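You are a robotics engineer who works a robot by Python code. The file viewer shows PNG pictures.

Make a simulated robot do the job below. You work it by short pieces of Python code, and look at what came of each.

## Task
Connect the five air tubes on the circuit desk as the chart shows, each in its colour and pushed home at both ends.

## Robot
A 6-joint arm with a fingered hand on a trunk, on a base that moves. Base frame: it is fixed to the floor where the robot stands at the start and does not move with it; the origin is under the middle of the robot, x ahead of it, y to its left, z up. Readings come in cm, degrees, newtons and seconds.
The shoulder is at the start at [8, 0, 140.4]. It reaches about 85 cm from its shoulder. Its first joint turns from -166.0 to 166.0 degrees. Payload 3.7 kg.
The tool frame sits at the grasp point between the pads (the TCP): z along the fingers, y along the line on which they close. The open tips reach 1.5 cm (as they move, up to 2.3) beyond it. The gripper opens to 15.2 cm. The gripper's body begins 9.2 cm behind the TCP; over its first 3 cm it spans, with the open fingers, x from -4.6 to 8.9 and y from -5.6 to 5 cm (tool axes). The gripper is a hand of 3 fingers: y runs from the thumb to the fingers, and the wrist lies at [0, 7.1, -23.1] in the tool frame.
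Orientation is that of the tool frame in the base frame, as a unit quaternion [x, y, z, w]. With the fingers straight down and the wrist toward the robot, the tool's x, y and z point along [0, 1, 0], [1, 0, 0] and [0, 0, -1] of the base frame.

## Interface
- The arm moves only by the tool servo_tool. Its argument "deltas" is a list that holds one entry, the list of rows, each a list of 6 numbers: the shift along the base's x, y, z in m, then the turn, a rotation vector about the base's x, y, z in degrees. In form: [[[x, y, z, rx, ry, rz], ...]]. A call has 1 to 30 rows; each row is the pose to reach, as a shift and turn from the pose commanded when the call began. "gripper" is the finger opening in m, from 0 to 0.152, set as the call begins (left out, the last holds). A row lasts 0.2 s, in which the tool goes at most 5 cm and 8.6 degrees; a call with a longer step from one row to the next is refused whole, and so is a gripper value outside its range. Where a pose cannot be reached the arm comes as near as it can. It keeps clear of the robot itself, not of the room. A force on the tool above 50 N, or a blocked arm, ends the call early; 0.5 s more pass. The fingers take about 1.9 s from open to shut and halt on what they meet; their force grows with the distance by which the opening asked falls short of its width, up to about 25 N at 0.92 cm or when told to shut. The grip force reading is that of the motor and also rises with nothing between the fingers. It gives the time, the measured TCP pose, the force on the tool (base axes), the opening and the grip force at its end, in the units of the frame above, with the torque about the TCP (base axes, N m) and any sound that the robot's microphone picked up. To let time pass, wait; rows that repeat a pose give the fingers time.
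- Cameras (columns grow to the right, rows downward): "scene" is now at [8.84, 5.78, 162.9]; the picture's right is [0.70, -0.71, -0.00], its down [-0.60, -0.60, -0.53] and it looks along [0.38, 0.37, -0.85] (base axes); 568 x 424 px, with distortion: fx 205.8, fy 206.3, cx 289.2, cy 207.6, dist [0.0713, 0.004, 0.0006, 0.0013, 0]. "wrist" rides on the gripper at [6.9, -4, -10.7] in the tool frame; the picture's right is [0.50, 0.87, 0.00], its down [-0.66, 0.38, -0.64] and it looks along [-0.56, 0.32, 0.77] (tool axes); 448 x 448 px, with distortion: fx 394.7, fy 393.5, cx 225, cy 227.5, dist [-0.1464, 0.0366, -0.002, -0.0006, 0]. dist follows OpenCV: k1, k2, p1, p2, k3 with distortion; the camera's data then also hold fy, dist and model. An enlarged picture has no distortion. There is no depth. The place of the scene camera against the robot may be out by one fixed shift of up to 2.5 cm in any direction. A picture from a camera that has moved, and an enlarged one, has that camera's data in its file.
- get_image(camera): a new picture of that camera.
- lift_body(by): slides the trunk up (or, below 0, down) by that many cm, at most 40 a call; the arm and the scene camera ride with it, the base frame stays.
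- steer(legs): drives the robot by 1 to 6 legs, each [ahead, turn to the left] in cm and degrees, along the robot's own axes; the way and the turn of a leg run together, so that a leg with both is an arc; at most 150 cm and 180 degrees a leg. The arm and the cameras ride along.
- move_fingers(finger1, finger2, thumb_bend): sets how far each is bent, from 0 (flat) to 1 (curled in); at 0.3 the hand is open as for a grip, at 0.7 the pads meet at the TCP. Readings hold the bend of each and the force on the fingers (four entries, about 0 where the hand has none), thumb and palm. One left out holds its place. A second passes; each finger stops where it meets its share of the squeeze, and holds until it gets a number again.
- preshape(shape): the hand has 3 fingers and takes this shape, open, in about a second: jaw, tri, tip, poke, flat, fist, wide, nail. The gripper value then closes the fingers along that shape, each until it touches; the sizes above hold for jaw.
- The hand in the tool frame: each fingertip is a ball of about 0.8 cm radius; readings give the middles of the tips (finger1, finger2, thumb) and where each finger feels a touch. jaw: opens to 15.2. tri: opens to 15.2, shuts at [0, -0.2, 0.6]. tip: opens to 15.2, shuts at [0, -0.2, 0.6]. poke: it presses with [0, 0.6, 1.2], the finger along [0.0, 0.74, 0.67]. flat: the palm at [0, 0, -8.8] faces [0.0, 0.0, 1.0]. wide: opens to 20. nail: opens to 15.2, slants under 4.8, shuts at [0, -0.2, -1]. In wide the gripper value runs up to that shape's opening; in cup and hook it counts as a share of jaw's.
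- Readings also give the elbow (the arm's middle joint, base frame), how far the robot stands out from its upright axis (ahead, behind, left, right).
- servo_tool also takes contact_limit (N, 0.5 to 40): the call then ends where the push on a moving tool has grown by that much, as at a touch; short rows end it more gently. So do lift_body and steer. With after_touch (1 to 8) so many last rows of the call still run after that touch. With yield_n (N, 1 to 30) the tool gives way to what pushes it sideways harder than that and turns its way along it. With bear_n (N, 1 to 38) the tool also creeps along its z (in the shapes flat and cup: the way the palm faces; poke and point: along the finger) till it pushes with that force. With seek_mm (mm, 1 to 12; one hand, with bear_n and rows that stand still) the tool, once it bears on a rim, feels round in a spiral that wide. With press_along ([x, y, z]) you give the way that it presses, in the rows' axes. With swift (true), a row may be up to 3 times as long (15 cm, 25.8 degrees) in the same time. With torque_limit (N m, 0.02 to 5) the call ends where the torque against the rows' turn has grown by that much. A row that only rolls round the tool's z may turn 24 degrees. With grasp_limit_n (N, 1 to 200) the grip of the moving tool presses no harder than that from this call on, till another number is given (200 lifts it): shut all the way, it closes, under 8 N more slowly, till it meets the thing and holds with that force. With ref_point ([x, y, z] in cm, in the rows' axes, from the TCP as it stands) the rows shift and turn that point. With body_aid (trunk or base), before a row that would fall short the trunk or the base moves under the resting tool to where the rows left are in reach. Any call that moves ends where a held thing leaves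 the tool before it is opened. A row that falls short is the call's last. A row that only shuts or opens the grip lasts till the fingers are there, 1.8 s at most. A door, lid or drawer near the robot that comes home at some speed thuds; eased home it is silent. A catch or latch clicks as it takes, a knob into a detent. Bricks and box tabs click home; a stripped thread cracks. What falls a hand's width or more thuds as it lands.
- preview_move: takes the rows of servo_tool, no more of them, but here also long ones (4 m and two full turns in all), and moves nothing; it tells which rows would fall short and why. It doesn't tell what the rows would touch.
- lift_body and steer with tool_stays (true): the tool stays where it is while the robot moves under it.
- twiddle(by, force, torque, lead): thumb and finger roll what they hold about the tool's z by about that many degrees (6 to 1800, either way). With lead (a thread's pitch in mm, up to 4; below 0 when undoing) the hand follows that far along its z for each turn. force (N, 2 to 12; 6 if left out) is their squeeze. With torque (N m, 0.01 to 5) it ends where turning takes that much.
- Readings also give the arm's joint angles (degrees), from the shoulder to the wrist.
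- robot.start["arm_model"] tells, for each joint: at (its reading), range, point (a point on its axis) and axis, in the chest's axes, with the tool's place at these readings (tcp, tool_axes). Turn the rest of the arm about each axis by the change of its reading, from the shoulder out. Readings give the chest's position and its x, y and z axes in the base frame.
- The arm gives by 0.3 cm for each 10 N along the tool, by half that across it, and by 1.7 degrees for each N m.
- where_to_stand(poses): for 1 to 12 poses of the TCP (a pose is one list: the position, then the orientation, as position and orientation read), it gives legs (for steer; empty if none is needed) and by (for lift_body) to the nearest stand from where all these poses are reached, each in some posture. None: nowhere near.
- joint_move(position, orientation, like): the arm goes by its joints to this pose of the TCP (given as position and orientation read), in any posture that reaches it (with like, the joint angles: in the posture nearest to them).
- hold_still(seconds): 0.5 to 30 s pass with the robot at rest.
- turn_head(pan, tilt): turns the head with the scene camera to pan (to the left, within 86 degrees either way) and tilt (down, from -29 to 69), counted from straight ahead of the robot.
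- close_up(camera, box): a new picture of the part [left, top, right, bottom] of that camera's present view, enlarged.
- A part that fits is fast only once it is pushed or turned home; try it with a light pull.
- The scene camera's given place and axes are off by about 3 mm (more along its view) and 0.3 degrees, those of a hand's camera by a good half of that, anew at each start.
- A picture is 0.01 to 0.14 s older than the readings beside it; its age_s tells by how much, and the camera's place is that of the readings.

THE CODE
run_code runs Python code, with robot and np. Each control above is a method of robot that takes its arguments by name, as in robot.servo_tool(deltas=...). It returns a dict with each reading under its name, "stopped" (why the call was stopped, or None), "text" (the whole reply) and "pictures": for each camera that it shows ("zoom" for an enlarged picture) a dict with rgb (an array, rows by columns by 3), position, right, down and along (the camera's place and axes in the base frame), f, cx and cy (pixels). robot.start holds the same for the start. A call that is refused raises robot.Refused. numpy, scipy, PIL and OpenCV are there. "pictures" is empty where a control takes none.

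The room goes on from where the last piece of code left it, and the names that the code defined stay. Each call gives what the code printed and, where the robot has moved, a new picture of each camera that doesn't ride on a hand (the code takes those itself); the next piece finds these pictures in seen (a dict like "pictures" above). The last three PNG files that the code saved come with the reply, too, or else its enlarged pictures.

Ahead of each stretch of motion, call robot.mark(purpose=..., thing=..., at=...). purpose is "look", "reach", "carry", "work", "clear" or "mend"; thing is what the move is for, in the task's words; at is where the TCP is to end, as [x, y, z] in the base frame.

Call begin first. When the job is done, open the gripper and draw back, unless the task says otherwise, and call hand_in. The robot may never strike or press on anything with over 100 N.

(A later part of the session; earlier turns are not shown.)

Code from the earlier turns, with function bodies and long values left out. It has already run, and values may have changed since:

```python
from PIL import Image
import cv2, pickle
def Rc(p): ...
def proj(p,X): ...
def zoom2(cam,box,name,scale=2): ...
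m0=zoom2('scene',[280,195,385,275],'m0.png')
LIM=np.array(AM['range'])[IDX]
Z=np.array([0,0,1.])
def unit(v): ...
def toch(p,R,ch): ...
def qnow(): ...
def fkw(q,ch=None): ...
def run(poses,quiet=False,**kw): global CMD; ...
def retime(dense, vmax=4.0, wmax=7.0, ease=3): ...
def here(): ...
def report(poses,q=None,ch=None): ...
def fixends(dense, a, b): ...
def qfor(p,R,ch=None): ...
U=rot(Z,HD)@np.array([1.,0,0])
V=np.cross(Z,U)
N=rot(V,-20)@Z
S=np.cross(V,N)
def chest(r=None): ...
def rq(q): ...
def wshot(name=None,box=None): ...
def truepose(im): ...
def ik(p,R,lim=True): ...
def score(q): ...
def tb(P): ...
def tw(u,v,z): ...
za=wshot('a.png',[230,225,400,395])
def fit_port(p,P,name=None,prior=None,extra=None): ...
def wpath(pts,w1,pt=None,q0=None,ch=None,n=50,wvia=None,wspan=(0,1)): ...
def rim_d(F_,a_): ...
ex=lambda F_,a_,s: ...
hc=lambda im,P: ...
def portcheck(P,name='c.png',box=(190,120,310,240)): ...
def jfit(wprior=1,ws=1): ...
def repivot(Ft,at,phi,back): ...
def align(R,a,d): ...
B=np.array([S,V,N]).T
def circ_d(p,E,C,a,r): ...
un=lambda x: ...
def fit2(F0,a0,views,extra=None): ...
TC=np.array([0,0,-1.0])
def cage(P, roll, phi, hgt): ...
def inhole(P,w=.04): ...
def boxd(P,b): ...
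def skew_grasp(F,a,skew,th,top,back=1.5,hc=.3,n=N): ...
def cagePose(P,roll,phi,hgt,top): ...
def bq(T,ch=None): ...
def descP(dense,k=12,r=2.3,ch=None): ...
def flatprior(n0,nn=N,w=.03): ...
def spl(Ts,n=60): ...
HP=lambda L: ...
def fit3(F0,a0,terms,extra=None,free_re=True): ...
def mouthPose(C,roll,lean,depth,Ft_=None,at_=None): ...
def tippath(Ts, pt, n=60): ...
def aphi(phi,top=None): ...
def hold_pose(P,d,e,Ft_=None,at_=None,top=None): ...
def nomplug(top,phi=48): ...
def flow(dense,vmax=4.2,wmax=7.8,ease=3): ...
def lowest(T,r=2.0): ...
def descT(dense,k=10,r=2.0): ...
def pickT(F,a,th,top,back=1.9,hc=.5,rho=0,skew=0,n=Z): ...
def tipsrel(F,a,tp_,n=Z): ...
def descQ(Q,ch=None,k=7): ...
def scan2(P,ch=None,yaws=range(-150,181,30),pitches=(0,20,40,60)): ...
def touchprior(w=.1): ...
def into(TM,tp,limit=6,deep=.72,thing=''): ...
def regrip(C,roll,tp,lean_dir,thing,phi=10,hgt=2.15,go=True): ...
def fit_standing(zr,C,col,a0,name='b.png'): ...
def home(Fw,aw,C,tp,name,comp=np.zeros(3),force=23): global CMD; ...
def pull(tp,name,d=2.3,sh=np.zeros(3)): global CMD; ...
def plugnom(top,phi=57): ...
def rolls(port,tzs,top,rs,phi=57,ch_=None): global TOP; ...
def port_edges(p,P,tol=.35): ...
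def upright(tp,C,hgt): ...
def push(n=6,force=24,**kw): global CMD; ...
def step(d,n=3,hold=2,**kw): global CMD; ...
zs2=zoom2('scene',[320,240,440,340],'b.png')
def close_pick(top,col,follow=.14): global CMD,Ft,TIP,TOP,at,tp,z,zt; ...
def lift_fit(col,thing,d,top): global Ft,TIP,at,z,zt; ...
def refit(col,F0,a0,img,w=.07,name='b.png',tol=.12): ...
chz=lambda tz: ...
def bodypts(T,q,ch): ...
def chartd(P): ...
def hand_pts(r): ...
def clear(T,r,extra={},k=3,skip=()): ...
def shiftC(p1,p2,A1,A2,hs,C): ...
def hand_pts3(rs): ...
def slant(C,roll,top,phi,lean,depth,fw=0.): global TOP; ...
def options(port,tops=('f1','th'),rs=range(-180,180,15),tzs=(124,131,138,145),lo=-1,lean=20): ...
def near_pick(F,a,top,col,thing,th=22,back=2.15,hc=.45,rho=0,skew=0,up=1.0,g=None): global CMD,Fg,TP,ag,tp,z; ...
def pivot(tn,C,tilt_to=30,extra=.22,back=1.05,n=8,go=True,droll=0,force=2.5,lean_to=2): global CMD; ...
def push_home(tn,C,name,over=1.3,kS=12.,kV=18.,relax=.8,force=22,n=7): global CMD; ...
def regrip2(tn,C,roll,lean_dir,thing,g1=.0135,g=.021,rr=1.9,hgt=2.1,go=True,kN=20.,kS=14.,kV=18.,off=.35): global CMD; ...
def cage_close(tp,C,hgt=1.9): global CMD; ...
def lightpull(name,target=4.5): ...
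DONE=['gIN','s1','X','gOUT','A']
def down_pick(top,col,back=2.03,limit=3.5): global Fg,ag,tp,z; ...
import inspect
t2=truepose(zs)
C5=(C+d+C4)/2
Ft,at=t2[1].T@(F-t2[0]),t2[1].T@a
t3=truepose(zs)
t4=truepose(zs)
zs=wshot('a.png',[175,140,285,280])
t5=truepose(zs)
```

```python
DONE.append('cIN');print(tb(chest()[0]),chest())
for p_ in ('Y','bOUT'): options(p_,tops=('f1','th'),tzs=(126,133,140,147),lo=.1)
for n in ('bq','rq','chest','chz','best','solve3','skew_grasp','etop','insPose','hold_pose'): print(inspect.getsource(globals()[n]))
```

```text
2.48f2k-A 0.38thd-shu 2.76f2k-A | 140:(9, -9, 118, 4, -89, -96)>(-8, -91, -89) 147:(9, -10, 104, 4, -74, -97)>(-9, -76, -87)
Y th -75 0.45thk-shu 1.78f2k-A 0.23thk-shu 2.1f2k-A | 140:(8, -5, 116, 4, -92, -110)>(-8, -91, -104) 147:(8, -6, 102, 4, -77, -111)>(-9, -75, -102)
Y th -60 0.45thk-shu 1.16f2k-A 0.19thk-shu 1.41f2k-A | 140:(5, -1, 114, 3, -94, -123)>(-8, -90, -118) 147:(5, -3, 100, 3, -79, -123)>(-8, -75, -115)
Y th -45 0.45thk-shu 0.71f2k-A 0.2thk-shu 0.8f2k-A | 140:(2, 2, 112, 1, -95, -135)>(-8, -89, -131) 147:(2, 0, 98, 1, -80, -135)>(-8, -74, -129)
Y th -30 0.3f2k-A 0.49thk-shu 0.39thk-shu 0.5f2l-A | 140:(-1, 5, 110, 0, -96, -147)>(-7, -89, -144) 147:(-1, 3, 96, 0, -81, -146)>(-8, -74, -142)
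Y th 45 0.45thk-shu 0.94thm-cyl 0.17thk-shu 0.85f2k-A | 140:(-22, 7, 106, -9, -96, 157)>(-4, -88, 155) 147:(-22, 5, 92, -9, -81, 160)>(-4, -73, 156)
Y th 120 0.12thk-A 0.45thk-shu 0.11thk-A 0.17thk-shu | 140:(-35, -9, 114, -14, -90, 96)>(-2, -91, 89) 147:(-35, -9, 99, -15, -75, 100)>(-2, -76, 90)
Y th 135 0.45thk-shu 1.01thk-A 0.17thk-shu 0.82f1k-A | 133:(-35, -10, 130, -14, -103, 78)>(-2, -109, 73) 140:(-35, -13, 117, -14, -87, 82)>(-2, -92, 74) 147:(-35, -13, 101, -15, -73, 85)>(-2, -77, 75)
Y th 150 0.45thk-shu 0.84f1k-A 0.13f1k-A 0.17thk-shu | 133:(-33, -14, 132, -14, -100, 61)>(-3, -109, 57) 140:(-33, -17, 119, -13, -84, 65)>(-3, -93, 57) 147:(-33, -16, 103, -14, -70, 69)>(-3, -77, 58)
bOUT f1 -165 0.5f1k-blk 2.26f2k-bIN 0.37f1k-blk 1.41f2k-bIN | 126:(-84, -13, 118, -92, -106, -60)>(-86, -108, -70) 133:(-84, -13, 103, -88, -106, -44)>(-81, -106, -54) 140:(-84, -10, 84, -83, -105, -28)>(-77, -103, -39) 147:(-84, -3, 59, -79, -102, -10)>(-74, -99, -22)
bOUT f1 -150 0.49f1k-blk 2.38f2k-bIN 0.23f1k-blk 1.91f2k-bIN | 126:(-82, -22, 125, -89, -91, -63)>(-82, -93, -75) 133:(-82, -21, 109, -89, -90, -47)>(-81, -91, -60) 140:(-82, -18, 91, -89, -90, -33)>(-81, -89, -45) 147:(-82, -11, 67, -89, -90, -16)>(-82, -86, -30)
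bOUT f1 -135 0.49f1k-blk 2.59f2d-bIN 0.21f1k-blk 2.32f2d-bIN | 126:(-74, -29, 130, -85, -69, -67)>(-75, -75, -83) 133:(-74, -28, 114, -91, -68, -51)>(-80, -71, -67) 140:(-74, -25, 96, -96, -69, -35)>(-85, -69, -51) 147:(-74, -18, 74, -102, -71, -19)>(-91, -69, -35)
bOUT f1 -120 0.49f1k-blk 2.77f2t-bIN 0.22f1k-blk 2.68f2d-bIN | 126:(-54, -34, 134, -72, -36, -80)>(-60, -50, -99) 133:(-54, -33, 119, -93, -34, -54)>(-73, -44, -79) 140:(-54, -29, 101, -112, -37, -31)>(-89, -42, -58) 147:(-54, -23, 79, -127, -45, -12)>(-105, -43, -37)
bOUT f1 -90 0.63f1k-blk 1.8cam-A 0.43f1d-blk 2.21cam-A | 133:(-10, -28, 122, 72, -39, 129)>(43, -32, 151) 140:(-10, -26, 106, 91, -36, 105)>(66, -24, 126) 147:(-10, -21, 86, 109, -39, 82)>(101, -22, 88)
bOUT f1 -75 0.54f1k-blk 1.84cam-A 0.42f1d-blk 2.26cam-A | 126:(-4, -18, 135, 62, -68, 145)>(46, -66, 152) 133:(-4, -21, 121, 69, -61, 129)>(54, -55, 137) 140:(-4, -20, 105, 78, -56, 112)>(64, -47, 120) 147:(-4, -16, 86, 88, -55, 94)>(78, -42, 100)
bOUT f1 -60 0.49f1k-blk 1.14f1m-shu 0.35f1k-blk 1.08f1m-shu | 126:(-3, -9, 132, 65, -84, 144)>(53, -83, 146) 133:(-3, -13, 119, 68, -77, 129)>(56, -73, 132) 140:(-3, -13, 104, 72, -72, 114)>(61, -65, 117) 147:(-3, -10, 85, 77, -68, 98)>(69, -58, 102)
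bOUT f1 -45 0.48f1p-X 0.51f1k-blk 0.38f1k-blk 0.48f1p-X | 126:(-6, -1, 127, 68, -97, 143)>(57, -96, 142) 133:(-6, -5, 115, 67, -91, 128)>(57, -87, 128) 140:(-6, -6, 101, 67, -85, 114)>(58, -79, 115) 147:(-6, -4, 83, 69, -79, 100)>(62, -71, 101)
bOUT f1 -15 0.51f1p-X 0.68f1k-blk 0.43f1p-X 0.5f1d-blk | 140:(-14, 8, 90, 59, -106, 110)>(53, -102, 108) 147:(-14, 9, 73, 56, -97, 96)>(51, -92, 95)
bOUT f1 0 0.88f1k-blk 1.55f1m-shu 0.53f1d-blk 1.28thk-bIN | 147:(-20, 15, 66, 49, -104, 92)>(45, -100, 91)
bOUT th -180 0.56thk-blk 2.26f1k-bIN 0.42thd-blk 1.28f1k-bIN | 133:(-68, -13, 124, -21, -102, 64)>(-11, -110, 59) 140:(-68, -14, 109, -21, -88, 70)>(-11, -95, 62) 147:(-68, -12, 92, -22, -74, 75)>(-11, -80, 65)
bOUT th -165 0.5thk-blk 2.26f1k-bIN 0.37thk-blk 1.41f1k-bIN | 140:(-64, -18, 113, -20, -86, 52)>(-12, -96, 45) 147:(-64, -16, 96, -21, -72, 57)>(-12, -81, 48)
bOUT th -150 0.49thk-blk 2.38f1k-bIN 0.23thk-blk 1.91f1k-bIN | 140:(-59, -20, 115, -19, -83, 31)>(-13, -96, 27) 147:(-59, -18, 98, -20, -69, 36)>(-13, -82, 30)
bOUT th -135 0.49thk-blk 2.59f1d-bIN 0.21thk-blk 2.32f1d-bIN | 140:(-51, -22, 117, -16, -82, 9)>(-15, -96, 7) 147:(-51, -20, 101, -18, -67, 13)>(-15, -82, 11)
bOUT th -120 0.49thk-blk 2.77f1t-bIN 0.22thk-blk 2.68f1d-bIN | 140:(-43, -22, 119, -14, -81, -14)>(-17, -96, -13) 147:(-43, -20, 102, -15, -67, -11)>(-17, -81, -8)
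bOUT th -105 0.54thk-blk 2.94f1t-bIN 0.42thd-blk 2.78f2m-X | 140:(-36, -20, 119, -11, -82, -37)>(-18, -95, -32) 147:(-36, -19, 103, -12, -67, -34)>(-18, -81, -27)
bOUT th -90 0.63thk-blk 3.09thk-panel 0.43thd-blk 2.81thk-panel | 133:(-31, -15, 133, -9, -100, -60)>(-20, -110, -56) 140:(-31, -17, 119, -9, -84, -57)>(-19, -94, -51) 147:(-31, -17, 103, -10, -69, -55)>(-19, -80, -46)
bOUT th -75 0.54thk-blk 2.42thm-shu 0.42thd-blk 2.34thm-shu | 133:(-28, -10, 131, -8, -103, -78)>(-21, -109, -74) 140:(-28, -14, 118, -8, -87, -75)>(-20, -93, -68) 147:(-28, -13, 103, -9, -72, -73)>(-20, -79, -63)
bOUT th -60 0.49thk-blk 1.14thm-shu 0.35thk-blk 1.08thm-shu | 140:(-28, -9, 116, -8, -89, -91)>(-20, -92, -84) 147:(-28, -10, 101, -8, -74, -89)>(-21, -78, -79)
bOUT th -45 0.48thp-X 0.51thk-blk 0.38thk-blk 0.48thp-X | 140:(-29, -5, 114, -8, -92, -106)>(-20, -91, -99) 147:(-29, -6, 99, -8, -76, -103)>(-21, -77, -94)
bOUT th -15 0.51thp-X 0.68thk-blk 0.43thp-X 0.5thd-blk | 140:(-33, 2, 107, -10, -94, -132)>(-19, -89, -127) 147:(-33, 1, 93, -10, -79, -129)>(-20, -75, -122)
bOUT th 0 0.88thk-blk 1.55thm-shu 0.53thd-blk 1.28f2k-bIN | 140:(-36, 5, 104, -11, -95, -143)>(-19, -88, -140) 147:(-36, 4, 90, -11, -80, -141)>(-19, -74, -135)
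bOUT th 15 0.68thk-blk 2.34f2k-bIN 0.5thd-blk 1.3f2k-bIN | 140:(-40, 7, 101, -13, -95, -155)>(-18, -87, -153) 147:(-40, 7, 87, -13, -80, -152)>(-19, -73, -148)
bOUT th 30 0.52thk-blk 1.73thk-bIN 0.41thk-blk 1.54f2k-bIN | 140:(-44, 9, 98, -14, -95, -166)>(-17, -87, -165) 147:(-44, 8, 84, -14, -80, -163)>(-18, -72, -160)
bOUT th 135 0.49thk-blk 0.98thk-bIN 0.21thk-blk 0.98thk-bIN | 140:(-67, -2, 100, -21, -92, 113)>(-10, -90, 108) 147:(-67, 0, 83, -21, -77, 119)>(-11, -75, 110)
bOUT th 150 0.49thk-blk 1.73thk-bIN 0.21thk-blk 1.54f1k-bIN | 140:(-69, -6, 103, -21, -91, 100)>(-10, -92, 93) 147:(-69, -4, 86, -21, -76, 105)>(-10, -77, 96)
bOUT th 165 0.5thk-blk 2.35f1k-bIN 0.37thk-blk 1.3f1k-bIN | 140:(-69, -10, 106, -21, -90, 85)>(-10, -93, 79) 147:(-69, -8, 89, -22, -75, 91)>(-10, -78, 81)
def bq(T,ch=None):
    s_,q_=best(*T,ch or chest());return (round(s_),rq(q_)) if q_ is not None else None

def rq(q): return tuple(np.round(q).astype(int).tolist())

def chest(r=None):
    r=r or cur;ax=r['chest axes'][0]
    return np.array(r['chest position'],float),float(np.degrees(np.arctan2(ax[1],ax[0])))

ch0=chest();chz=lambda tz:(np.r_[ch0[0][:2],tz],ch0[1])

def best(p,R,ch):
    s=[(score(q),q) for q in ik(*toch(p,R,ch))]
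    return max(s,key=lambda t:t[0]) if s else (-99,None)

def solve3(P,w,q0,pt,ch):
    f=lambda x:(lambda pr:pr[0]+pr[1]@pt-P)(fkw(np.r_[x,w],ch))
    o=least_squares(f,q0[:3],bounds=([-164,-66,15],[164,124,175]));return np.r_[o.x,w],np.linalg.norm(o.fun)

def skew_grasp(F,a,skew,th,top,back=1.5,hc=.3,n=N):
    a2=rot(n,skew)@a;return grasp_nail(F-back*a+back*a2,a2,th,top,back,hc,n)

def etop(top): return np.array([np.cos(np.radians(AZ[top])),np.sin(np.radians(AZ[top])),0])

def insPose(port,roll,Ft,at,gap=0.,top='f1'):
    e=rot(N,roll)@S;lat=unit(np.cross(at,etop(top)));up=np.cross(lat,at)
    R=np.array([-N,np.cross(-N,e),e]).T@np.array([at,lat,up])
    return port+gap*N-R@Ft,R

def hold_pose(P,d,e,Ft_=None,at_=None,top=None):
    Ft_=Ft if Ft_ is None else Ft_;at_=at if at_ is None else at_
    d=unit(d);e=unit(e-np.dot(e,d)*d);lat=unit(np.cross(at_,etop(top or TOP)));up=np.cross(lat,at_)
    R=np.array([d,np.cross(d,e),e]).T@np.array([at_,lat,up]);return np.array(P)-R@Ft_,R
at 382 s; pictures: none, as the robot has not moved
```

```python
for p_ in ('Y','bIN','s2'): options(p_,tops=('f1',),tzs=(133,140,147),lo=.1)
print(tb(chest()[0]),chest())
import os;print(sorted(os.listdir('.')))
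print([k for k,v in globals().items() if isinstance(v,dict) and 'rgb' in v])
```

```text
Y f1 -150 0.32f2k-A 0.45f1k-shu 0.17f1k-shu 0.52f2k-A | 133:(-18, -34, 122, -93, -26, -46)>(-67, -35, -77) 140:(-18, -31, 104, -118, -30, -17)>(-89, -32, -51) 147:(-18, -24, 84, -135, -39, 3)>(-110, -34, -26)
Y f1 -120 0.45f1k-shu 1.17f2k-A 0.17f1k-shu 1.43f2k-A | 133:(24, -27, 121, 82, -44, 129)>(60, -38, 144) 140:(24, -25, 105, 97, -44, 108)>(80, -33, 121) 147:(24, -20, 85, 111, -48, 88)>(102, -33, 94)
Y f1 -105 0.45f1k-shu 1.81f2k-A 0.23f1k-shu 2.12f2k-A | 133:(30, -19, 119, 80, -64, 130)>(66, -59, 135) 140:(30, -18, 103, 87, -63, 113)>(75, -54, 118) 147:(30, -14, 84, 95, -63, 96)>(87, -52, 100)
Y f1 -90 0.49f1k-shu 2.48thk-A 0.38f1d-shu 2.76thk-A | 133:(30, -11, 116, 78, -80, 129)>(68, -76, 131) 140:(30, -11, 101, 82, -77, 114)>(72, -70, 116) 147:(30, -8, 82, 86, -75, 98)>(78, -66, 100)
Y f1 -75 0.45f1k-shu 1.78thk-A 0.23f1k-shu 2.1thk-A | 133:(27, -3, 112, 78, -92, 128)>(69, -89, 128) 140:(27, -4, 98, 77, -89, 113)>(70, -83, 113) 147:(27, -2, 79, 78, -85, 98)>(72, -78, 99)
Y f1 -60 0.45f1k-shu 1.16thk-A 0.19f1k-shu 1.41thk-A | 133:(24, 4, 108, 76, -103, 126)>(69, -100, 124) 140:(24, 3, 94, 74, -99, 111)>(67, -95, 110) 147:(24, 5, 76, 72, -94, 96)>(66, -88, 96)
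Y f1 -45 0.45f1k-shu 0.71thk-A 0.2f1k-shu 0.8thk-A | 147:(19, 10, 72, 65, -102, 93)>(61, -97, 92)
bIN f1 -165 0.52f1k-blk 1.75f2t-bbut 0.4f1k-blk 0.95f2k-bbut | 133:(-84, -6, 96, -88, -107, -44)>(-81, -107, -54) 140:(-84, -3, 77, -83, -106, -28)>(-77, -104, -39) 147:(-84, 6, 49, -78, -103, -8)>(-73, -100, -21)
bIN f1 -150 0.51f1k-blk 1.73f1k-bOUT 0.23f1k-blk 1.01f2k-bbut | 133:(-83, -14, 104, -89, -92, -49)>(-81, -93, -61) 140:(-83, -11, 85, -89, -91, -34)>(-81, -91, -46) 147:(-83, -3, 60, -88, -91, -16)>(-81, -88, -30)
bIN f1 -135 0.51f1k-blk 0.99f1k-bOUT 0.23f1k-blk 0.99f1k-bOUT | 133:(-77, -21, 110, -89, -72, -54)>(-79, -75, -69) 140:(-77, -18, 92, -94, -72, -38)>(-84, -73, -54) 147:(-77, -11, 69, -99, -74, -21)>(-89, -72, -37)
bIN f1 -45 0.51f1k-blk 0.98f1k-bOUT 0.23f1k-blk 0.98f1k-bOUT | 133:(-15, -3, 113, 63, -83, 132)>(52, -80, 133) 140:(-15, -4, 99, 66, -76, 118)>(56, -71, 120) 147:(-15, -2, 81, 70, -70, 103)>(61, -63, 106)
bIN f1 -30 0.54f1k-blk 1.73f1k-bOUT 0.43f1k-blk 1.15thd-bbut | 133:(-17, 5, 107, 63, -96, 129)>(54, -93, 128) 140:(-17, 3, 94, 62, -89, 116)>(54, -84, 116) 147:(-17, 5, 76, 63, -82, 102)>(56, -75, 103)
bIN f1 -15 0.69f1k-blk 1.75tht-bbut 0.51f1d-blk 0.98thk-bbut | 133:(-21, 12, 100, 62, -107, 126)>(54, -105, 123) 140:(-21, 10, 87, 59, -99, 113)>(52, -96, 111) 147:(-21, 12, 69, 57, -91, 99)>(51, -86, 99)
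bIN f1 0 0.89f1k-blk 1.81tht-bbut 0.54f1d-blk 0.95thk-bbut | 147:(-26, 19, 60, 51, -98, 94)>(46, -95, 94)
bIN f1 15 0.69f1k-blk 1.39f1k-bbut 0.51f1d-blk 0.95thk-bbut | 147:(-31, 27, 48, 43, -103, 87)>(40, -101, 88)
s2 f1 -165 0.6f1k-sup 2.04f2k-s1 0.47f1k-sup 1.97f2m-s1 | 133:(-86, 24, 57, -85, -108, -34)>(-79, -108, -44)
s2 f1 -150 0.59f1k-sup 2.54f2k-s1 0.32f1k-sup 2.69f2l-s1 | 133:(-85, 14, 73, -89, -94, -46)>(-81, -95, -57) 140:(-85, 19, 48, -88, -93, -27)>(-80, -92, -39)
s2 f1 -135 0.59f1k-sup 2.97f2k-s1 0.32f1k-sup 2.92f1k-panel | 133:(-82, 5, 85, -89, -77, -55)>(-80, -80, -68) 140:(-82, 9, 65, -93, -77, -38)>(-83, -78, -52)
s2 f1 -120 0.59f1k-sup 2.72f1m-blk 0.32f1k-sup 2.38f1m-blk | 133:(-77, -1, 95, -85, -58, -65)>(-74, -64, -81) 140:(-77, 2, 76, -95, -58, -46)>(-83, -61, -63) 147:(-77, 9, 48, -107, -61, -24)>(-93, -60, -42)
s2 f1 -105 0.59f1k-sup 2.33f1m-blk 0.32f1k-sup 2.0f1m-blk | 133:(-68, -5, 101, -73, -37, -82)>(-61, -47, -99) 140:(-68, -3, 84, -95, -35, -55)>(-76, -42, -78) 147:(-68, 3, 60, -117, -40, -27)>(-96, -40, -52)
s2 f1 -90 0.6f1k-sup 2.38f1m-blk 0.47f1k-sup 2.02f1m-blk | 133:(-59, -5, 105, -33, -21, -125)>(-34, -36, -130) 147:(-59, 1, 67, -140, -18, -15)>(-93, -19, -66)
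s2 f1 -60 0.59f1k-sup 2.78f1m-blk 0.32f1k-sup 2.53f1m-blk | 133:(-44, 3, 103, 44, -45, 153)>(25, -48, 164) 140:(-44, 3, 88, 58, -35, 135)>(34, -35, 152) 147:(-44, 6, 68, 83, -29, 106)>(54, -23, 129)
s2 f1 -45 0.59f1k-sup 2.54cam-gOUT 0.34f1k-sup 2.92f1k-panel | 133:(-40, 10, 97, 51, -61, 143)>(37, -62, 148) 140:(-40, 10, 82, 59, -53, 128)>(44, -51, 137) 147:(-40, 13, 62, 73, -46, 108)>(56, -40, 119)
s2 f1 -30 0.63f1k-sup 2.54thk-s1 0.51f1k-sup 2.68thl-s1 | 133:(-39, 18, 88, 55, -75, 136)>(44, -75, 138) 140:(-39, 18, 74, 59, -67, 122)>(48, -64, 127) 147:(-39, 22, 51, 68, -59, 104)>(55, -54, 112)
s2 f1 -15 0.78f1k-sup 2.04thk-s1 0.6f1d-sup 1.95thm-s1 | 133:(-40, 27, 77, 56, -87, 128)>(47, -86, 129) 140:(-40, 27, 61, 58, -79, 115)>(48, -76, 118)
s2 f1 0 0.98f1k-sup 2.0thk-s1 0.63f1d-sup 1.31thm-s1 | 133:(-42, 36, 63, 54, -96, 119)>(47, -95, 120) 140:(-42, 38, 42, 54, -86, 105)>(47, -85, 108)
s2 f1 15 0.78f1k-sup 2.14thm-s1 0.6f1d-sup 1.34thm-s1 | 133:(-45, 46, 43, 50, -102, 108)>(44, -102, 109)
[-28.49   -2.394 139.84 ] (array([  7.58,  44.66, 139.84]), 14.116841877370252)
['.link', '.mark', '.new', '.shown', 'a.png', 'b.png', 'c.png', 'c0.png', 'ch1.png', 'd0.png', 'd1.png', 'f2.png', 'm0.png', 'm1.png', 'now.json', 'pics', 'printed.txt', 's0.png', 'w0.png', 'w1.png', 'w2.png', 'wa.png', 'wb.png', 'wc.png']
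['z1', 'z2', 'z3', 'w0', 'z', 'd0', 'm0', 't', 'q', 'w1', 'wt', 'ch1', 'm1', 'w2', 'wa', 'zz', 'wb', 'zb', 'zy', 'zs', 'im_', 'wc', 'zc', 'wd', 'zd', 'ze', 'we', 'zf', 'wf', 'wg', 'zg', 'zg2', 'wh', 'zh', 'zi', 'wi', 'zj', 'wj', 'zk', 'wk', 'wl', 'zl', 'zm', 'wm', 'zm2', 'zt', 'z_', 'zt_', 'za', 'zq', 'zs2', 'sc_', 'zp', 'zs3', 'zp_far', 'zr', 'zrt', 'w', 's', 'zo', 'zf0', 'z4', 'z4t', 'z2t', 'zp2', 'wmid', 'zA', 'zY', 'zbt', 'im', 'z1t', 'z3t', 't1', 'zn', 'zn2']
at 382 s; pictures: none, as the robot has not moved
```

```python
P_=tw(0,-22,80.5)
for k,v in list(globals().items()):
    if isinstance(v,dict) and 'rgb' in v:
        try:
            uv=proj(v,[P_])[0];d=(P_-v['position'])@v['along']
            if d>0 and 0<uv[0]<v['rgb'].shape[1] and 0<uv[1]<v['rgb'].shape[0]: print(k,np.round(uv),round(d),np.round(tb(v['position']),1),v['rgb'].shape,round(v['f']))
        except Exception as e: pass
print(len(os.listdir('pics')),sorted(os.listdir('pics'))[:6])
```

```text
m0 [100. 188.] 91 [-35.1 -40.7 162.9] (421, 568, 3) 1093
m1 [166. 338.] 79 [-17.6  -2.6 162.9] (421, 568, 3) 802
zf [371. 178.] 50 [15.7 24.2 96. ] (448, 448, 3) 863
za [ 33. 279.] 60 [ 24.5  -6.2 135.4] (448, 448, 3) 976
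zs2 [212. 281.] 77 [-18.    0.2 165.2] (421, 568, 3) 893
s [369. 303.] 71 [-17.9   0.1 157.2] (424, 568, 3) 206
1012 ['000_scene.json', '000_scene.png', '000_wrist.json', '000_wrist.png', '001_scene.json', '001_scene.png']
at 382 s; pictures: none, as the robot has not moved
```

```python
import json,glob
fs=sorted(glob.glob('pics/*.json'));print(fs[-5:]);j=json.load(open(fs[-1]));print({k:(v if not isinstance(v,list) or len(v)<10 else '...') for k,v in j.items()})
```

```text
['pics/666_scene.json', 'pics/670_zoom.json', 'pics/671_scene.json', 'pics/673_zoom.json', 'pics/674_scene.json']
{'position': [17.69, 49.48, 162.15], 'right': [0.4877, -0.873, 0.0001], 'down': [-0.7414, -0.4142, -0.5279], 'along': [0.4609, 0.2573, -0.8493], 'f': 205.8, 'cx': 289.2, 'cy': 207.6, 'fy': 206.3, 'dist': [0.0713, 0.004, 0.0006, 0.0013, 0], 'model': 'radial', 'age_s': 0.024}
at 382 s; pictures: none, as the robot has not moved
```

```python
def loadp(f):
    j=json.load(open(f));p={k:(np.array(v) if isinstance(v,list) else v) for k,v in j.items()};p['rgb']=np.array(Image.open(f[:-5]+'.png').convert('RGB'));return p
def ortho(p,u0=-10,u1=30,v0=-36,v1=4,z=80.3,sc=22):
    uu,vv=np.meshgrid(np.arange(u1,u0,-1/sc),np.arange(v1,v0,-1/sc),indexing='ij');o=tw(0,0,z);X=o+uu.reshape(-1,1)*U+vv.reshape(-1,1)*V
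    uv=proj(p,X).reshape(*uu.shape,2).astype(np.float32);Xc=(X-p['position'])@Rc(p);bad=((Xc[:,2]<=0)|(np.hypot(Xc[:,0],Xc[:,1])>1.7*Xc[:,2])).reshape(uu.shape);uv[bad]=-10
    im=cv2.remap(p['rgb'],uv[...,0],uv[...,1],cv2.INTER_CUBIC)
    for u in range(int(np.ceil(u0/5))*5,int(u1)+1,5):
        for v in range(int(np.ceil(v0/5))*5,int(v1)+1,5):
            x,y=int((v1-v)*sc),int((u1-u)*sc);cv2.drawMarker(im,(x,y),(255,255,255),cv2.MARKER_CROSS,6)
            if u%10==0 and v%10==0: cv2.putText(im,f'{u},{v}',(x+3,y-3),0,.4,(255,255,255))
    return im
c=[]
for f in fs[-260:]:
    j=json.load(open(f));p={k:(np.array(v) if isinstance(v,list) else v) for k,v in j.items()};uv=proj(p,[P_])[0];d=(P_-p['position'])@p['along']
    if 'scene' not in f and d>0 and 0<uv[0]<448 and 0<uv[1]<448: c.append(f);print(f,np.round(uv),round(d),np.round(tb(p['position']),1),round(p['f']))
Image.fromarray(ortho(zs2)).save('a.png');Image.fromarray(ortho(za)).save('b.png');Image.fromarray(ortho(m0)).save('c.png')
```

```text
pics/335_zoom.json [192. 288.] 71 [-17.9   0.3 157.2] 690
pics/359_zoom.json [161. 328.] 77 [-18.    0.1 165.2] 595
pics/360_wrist.json [367. 232.] 52 [ 18.9 -39.2 129.6] 395
pics/364_zoom.json [338. 364.] 77 [-18.    0.1 165.2] 635
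pics/365_zoom.json [332. 144.] 50 [15.8 24.  97.9] 746
pics/374_zoom.json [371. 178.] 50 [15.6 24.2 96.1] 863
pics/378_zoom.json [371. 178.] 50 [15.7 24.2 96. ] 863
pics/397_wrist.json [442. 361.] 40 [ 13.2  18.6 103. ] 395
pics/412_zoom.json [212. 281.] 77 [-18.    0.2 165.2] 893
pics/414_wrist.json [323. 404.] 30 [ 28.7 -13.2  96.8] 395
pics/419_wrist.json [351. 441.] 27 [ 28.5 -13.2  92.9] 395
pics/511_zoom.json [192. 266.] 68 [-17.9   0.2 153.7] 779
pics/546_wrist.json [229. 403.] 50 [ 15.7 -28.2 132.4] 395
pics/547_zoom.json [199. 347.] 75 [-18.    0.1 162.2] 636
pics/551_zoom.json [383. 393.] 75 [-18.    0.1 162.2] 704
pics/610_wrist.json [267. 414.] 29 [24.9 -9.8 97. ] 395
pics/627_zoom.json [435. 363.] 75 [-18.    0.1 162.2] 492
pics/632_zoom.json [435. 363.] 75 [-18.    0.2 162.2] 492
at 382 s; pictures: a.png, b.png, c.png
```

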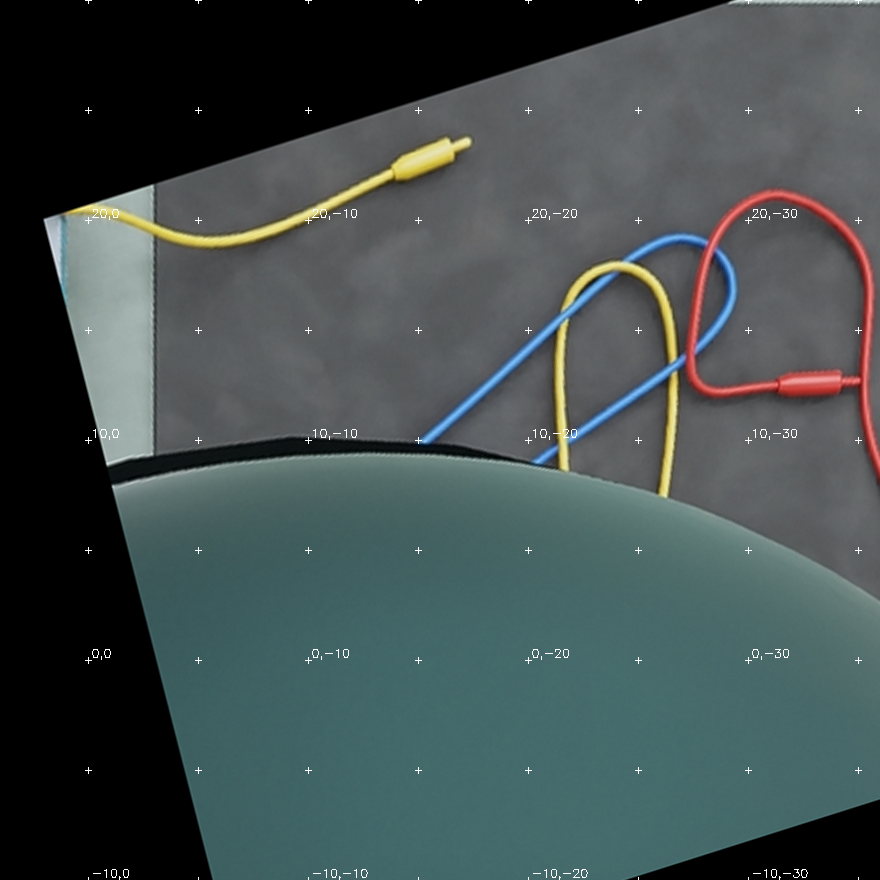

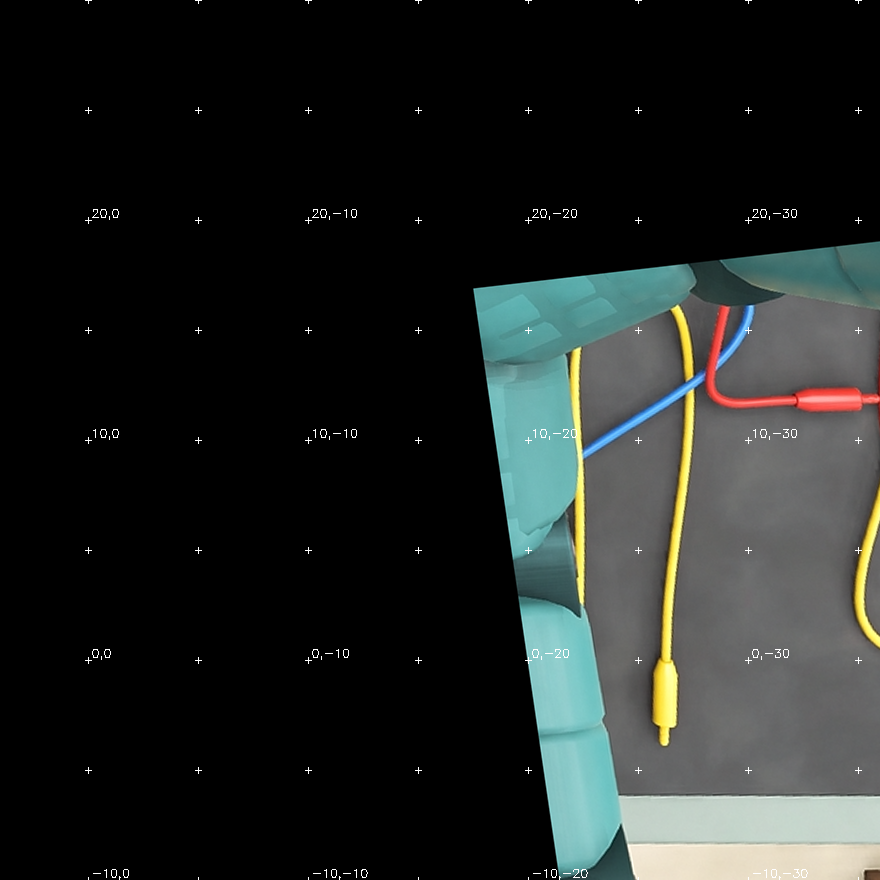

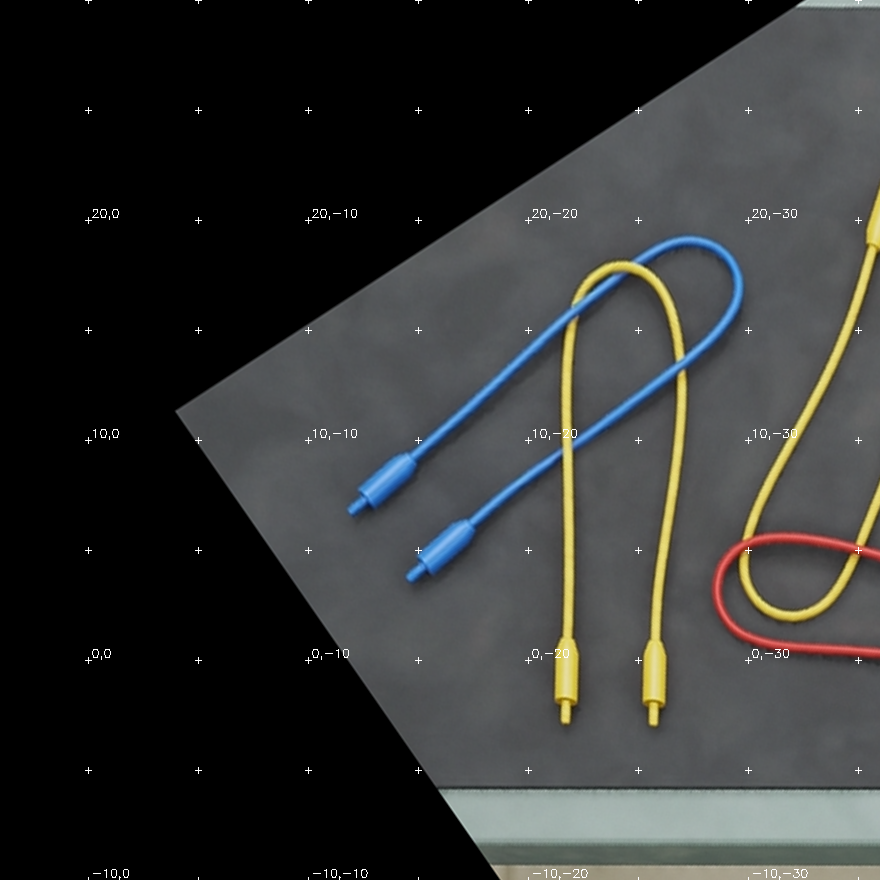

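```python
dirv=lambda y:np.cos(np.radians(y))*U+np.sin(np.radians(y))*V
PL={'y1a':(tw(-2.4,-22,80.67),180),'y1b':(tw(-2.6,-26,80.67),180),'b1a':(tw(7.1,-12.7,80.67),131),'b1b':(tw(4,-15.4,80.67),131)}
for k,(F_,y) in PL.items():
    for top in ('f1','th'):
        T=pickT(F_,dirv(y),22,top,1.9,.45);o=[]
        for tz in (126,133,140,147):
            s_=ik(*toch(*T,chz(tz)));o.append(f'{tz}:'+' '.join(str(rq(q_)) for q_ in s_ if score(q_)>0))
        print(k,top,*o)
Image.fromarray(ortho(loadp('pics/546_wrist.json'))).save('a.png');Image.fromarray(ortho(loadp('pics/610_wrist.json'))).save('b.png')
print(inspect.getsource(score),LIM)
```

```text
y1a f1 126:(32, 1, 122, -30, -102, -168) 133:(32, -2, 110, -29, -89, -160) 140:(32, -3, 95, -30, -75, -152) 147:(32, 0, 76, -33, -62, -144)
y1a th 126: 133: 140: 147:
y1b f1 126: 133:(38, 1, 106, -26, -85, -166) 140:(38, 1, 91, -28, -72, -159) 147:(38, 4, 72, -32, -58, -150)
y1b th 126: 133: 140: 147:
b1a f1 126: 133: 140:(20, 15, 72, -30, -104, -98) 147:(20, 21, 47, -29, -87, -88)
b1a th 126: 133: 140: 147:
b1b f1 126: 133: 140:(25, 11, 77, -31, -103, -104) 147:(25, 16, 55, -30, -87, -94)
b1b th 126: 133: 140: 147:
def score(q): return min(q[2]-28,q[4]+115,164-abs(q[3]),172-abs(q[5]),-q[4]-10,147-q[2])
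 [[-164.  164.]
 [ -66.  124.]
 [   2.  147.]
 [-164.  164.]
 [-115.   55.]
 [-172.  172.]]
at 382 s; pictures: a.png, b.png
```

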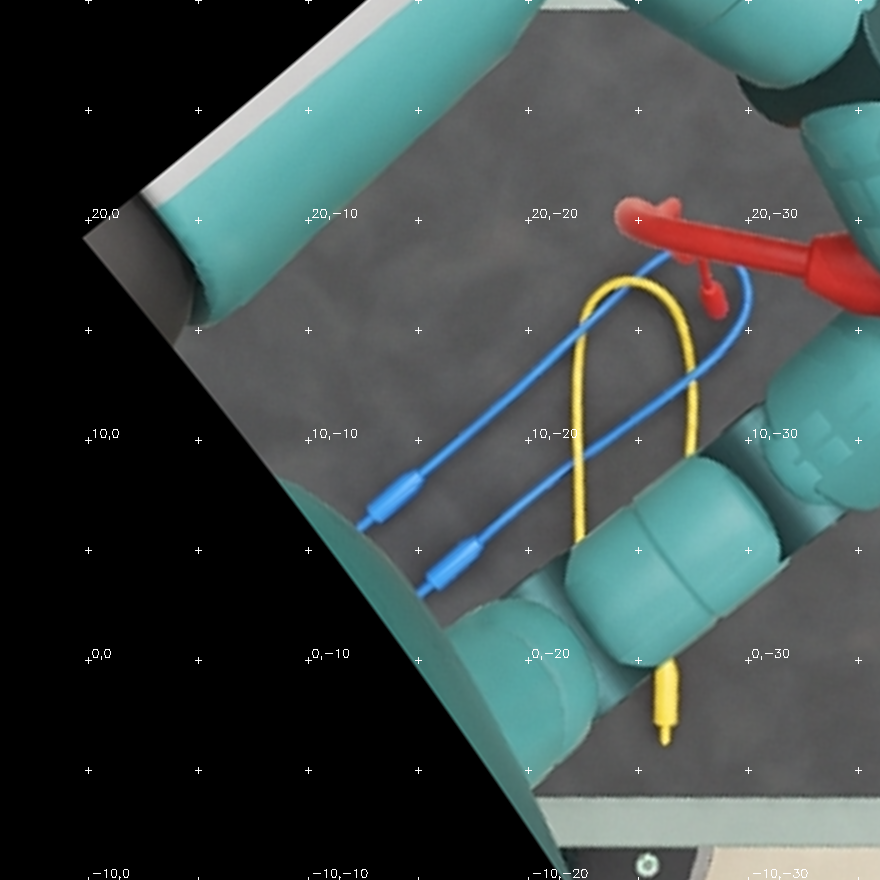

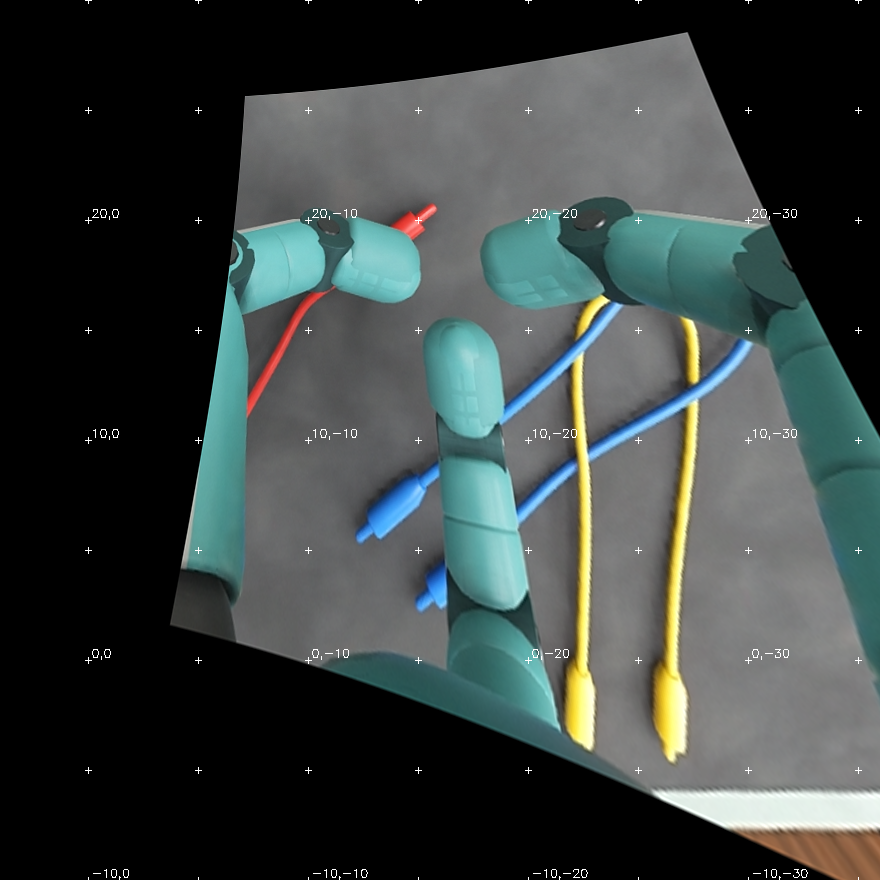

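```python
CMD=(t5[0]+.2*N-.35*S,t5[1]);c0=(t5[0],t5[1]);ax=-c0[1][:,2];dv=unit(N+.0*ax)
robot.mark(purpose='clear',thing='red plug at cylinder IN',at=[float(x) for x in c0[0]+7.5*dv])
r=run([c0,c0,(c0[0]+.1*dv,c0[1])]+[(c0[0]+x*dv,c0[1]) for x in (.6,1.6,3,4.8,6.5,7.5)],gripper=0.0215)
w=wshot('a.png');zoom2('scene',[190,150,410,330],'s0.png')
```

```text
t 384.0 stop None p [46.05, 83.28, 100.75] F [-0.5, 0.0, -0.2] M [0.0, -0.03, 0.0] gap 2.15 grip 0.1 q [-33.4, 17.8, 0.0, 110.7, 14.9, -79.2, 153.5]
   tips [[1.64, 0.95, -0.97], [-1.73, 0.95, -0.98], [-0.03, -1.9, -0.93]] ff [0.0, 0.0, 0.0, 0.0, 0.0, 0.1] bend [0.7, 0.7, 0.56] chest [7.19, 44.38, 139.73]
   >> joints allow a turn about the tool's z of: [10.0, -70.0]
at 384 s; pictures: scene, a.png, s0.png
```

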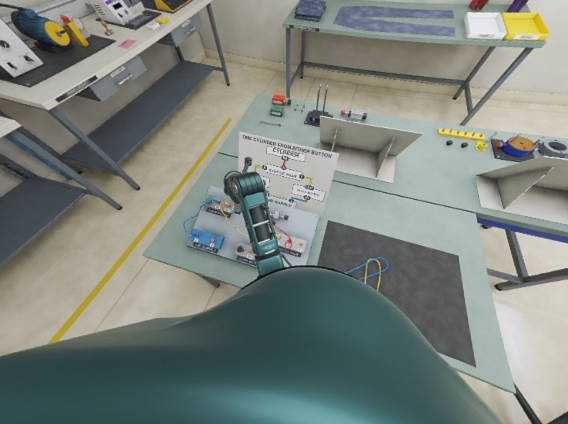

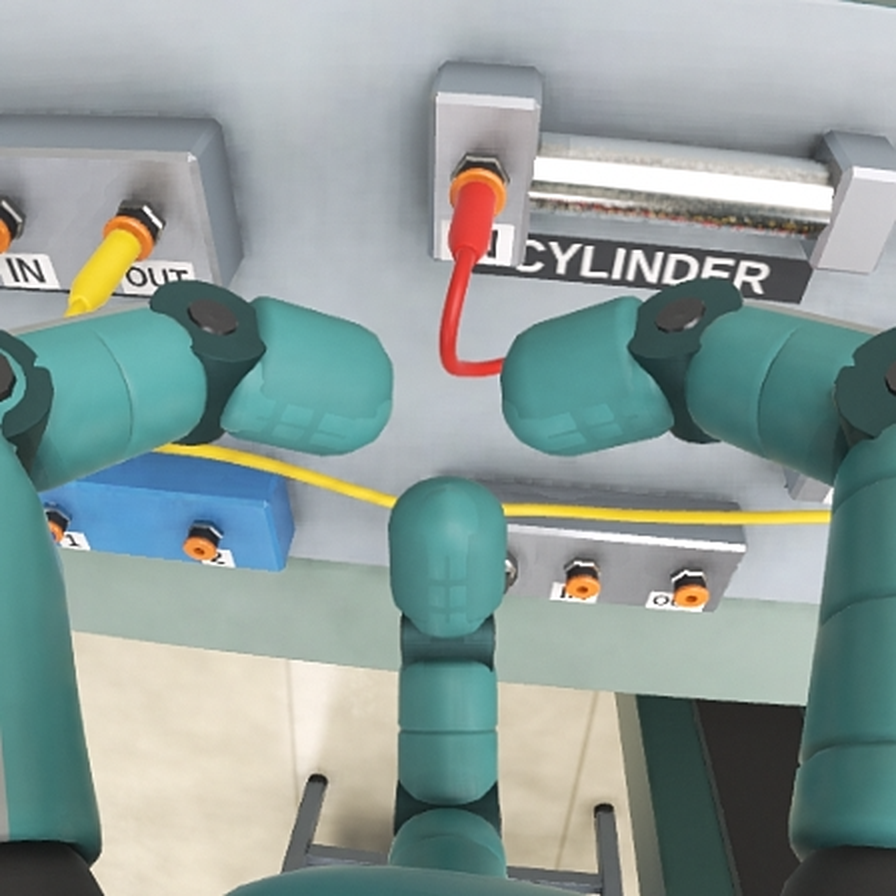

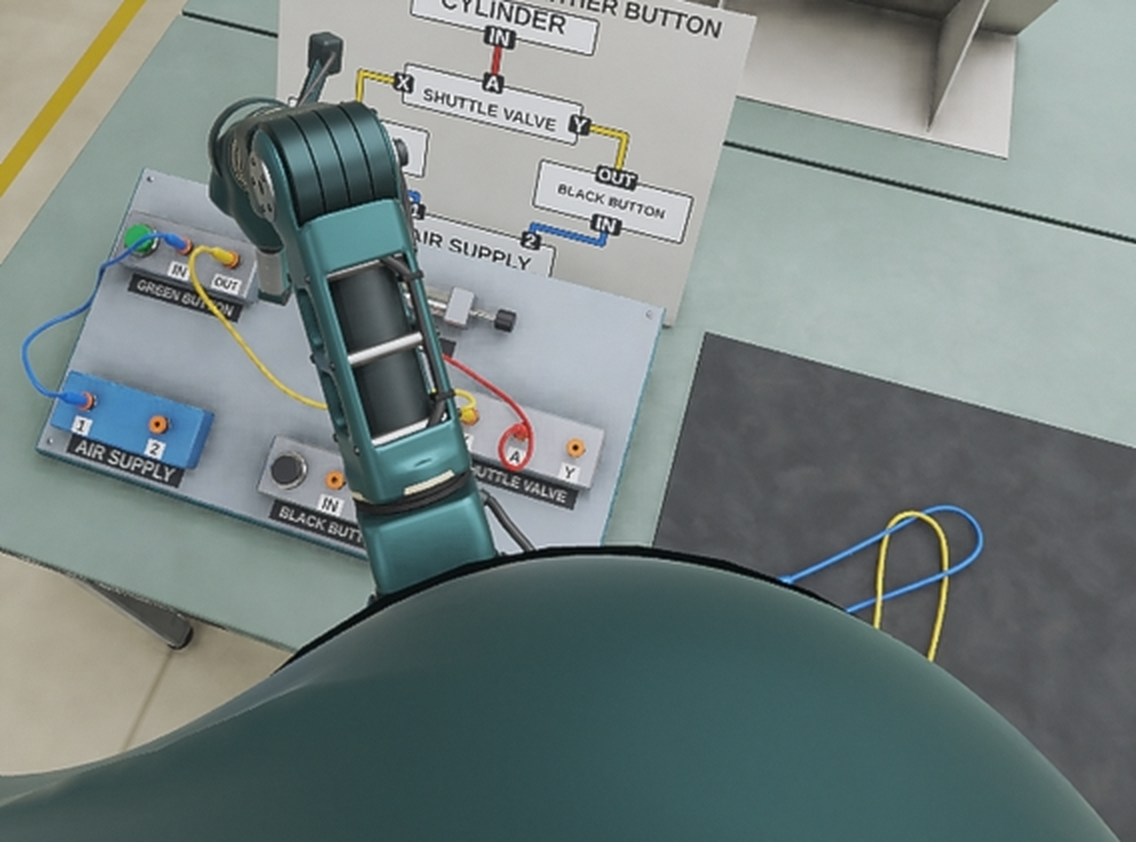

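```python
Fy=tw(-2.9,-22.3,80.67);ay=dirv(180)
TP=pickT(Fy,ay,22,'f1',1.9,.45);TH=(TP[0]+5*Z,TP[1]);q1=qfor(*TH);print(rq(q1),rq(qnow()))
Pend=TH[0]+TH[1]@TC;print(tb(Pend),tb(here()[0]+here()[1]@TC))
pts=[tw(15.5,24,105),tw(13,10,107),tw(9,-7,104),tw(3,-19,95),Pend+3*Z,Pend]
Q=wpath(pts,q1[3:],pt=TC,wspan=(.02,.85),n=70)
dense=[fkw(q_) for q_ in Q];descT(dense,12)
print(min(chartd(T[0]+T[1]@np.array([6.9,-4,-11.5])) for T in dense))
for i in (0,15,30,45,60,69): print(bodypts(dense[i],Q[i],chest()))
path=retime(fixends(dense,here(),TH),4.5,8.3);report(path);None
```

```text
(32, -3, 106, -29, -85, -159) (-33, 18, 111, 15, -79, 154)
[ -1.603 -22.3    86.363] [ 16.608  27.519 101.277]
(-33, 18, 111, 15, -79, 154) tab [ 16.5  27.4 101.7] tilt 14 low z 100.5 (5.69, 'f1t', 'cIN')
(-35, 11, 125, 13, -79, 138) tab [ 15.6  24.3 104.9] tilt 28 low z 102.7 (9.28, 'f2t', 'cIN')
(-35, 1, 134, 9, -80, 110) tab [ 14.7  19.5 106.1] tilt 47 low z 103.0 (10.98, 'f2k', 'X')
(-32, -11, 141, 4, -81, 76) tab [ 13.6  13.4 106.9] tilt 65 low z 103.5 (11.47, 'thk', 'X')
(-21, -22, 145, -2, -81, 31) tab [ 12.2   6.4 106.8] tilt 78 low z 100.4 (8.39, 'thm', 'A')
(-4, -27, 147, -8, -82, -9) tab [ 10.8   0.3 105.9] tilt 77 low z 99.5 (11.77, 'thm', 'Y')
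(12, -26, 148, -13, -83, -50) tab [  9.4  -5.5 104.4] tilt 65 low z 99.7 (14.31, 'f1k', 'A')
(22, -21, 147, -19, -84, -88) tab [  7.7 -10.7 102.3] tilt 47 low z 99.7 (15.45, 'f1k', 'panel')
(26, -14, 140, -24, -84, -126) tab [  5.  -16.1  98.1] tilt 20 low z 96.5 (12.99, 'tht', 'panel')
(26, -9, 130, -28, -85, -151) tab [  2.5 -19.5  94.4] tilt 6 low z 93.4 (9.82, 'f2k', 'panel')
(31, -7, 121, -29, -85, -159) tab [ -1.  -22.   90.8] tilt 14 low z 89.7 (7.17, 'f2k', 'panel')
(32, -3, 106, -29, -85, -159) tab [ -1.6 -22.3  86.4] tilt 22 low z 85.2 (3.0, 'f2k', 'panel')
23.318631841673458
{'j2': [-9.8, 5.8, 108.3], 'j3': [-2.7, 11.0, 110.8], 'j4': [8.6, 19.1, 121.9], 'j5': [11.7, 23.6, 117.5], 'cam': [22.0, 26.8, 113.7], 'palm': [14.1, 26.4, 112.4], 'wr': [8.5, 19.1, 121.9]}
{'j2': [-20.5, -1.9, 105.4], 'j3': [-13.7, 3.2, 108.6], 'j4': [-3.3, 11.1, 120.7], 'j5': [0.6, 15.0, 116.5], 'cam': [8.7, 23.0, 116.7], 'palm': [5.0, 17.1, 112.6], 'wr': [-3.4, 11.0, 120.7]}
{'j2': [-33.0, -4.3, 107.7], 'j3': [-24.2, -2.8, 108.8], 'j4': [-8.9, -0.1, 117.6], 'j5': [-4.6, -0.2, 112.1], 'cam': [-0.9, 6.2, 103.6], 'palm': [0.4, 0.0, 108.4], 'wr': [-9.0, -0.1, 117.7]}
{'j2': [-28.3, 0.6, 106.3], 'j3': [-20.1, -2.6, 108.5], 'j4': [-6.8, -7.7, 119.2], 'j5': [-3.5, -11.6, 114.4], 'cam': [-5.0, -16.7, 104.4], 'palm': [0.1, -13.5, 109.7], 'wr': [-6.8, -7.7, 119.2]}
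{'j2': [-22.0, -1.7, 105.4], 'j3': [-13.9, -5.7, 105.9], 'j4': [0.5, -12.9, 113.6], 'j5': [1.9, -17.3, 108.3], 'cam': [-1.5, -27.2, 103.8], 'palm': [2.1, -20.1, 102.8], 'wr': [0.5, -12.9, 113.6]}
{'j2': [-19.4, -3.1, 105.5], 'j3': [-11.6, -7.6, 104.0], 'j4': [3.4, -16.2, 108.1], 'j5': [3.5, -20.1, 102.3], 'cam': [-1.4, -29.2, 97.6], 'palm': [2.5, -22.3, 96.6], 'wr': [3.4, -16.1, 108.2]}
41 rows; qmin [ -36.  -28.  106.  -29.  -85. -159.] qmax [ 32.  17. 148.  15. -78. 153.] end [  32.   -3.  106.  -29.  -85. -159.] maxstep 10.5
at 384 s; pictures: none, as the robot has not moved
```

```python
pts=[tw(18.5,21,104.5),tw(19.5,6,104),tw(15,-10,99),tw(5,-20,93),Pend+2.5*Z,Pend]
Q=wpath(pts,q1[3:],pt=TC,wspan=(.02,.88),n=70,wvia=[-7,-98,0])
dense=[fkw(q_) for q_ in Q];descT(dense,12)
print(min(chartd(T[0]+T[1]@np.array([6.9,-4,-11.5])) for T in dense))
for i in (15,30,45): print(bodypts(dense[i],Q[i],chest()))
path=retime(fixends(dense,here(),TH),4.5,8.3);report(path);None
```

```text
(-33, 18, 111, 15, -79, 154) tab [ 16.5  27.4 101.7] tilt 14 low z 100.5 (5.69, 'f1t', 'cIN')
(-31, 15, 119, 13, -82, 139) tab [ 18.   23.1 104.1] tilt 24 low z 102.3 (8.22, 'tht', 'cIN')
(-30, 10, 124, 9, -87, 114) tab [ 19.   18.  104.5] tilt 39 low z 101.9 (8.84, 'thk', 'cIN')
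(-26, 4, 128, 5, -92, 82) tab [ 19.8  11.8 104.3] tilt 55 low z 101.2 (9.6, 'thk', 'cyl')
(-16, -5, 132, -1, -97, 39) tab [ 19.2   4.7 103.9] tilt 67 low z 98.4 (6.76, 'thm', 'A')
(-3, -10, 134, -7, -98, 0) tab [ 17.7  -1.3 102.4] tilt 67 low z 96.9 (8.19, 'thm', 'shu')
(11, -10, 133, -12, -97, -39) tab [ 16.   -7.  100.2] tilt 58 low z 96.0 (9.31, 'thk', 'panel')
(21, -7, 131, -18, -95, -77) tab [ 13.9 -12.1  98.1] tilt 43 low z 95.6 (9.15, 'thk', 'panel')
(27, -4, 127, -23, -91, -116) tab [  9.2 -17.2  95.3] tilt 20 low z 94.1 (8.82, 'tht', 'panel')
(28, -4, 122, -27, -88, -143) tab [  4.7 -20.1  92.8] tilt 0 low z 92.0 (7.77, 'f2t', 'panel')
(30, -6, 118, -29, -85, -159) tab [ -0.4 -22.   90.4] tilt 15 low z 89.2 (6.49, 'f2k', 'panel')
(32, -3, 106, -29, -85, -159) tab [ -1.6 -22.3  86.4] tilt 22 low z 85.2 (3.0, 'f2k', 'panel')
23.318631841673458
{'j2': [-14.3, 1.7, 106.3], 'j3': [-7.0, 6.1, 109.4], 'j4': [4.1, 12.8, 121.6], 'j5': [7.8, 15.9, 116.5], 'cam': [16.8, 22.6, 114.8], 'palm': [11.7, 17.2, 111.8], 'wr': [4.1, 12.8, 121.6]}
{'j2': [-22.9, -2.5, 105.5], 'j3': [-14.1, -1.3, 107.4], 'j4': [0.3, 0.7, 117.7], 'j5': [3.6, 0.4, 111.5], 'cam': [7.0, 7.0, 102.8], 'palm': [7.8, 0.2, 106.9], 'wr': [0.3, 0.7, 117.7]}
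{'j2': [-20.8, -2.3, 105.4], 'j3': [-12.5, -5.4, 107.2], 'j4': [1.3, -10.7, 117.2], 'j5': [3.5, -14.0, 111.5], 'cam': [0.4, -16.6, 100.9], 'palm': [6.4, -15.4, 106.1], 'wr': [1.3, -10.6, 117.3]}
39 rows; qmin [ -33.  -11.  106.  -29.  -97. -159.] qmax [ 32.  17. 134.  15. -78. 153.] end [  32.   -3.  106.  -29.  -85. -159.] maxstep 11.1
at 384 s; pictures: none, as the robot has not moved
```

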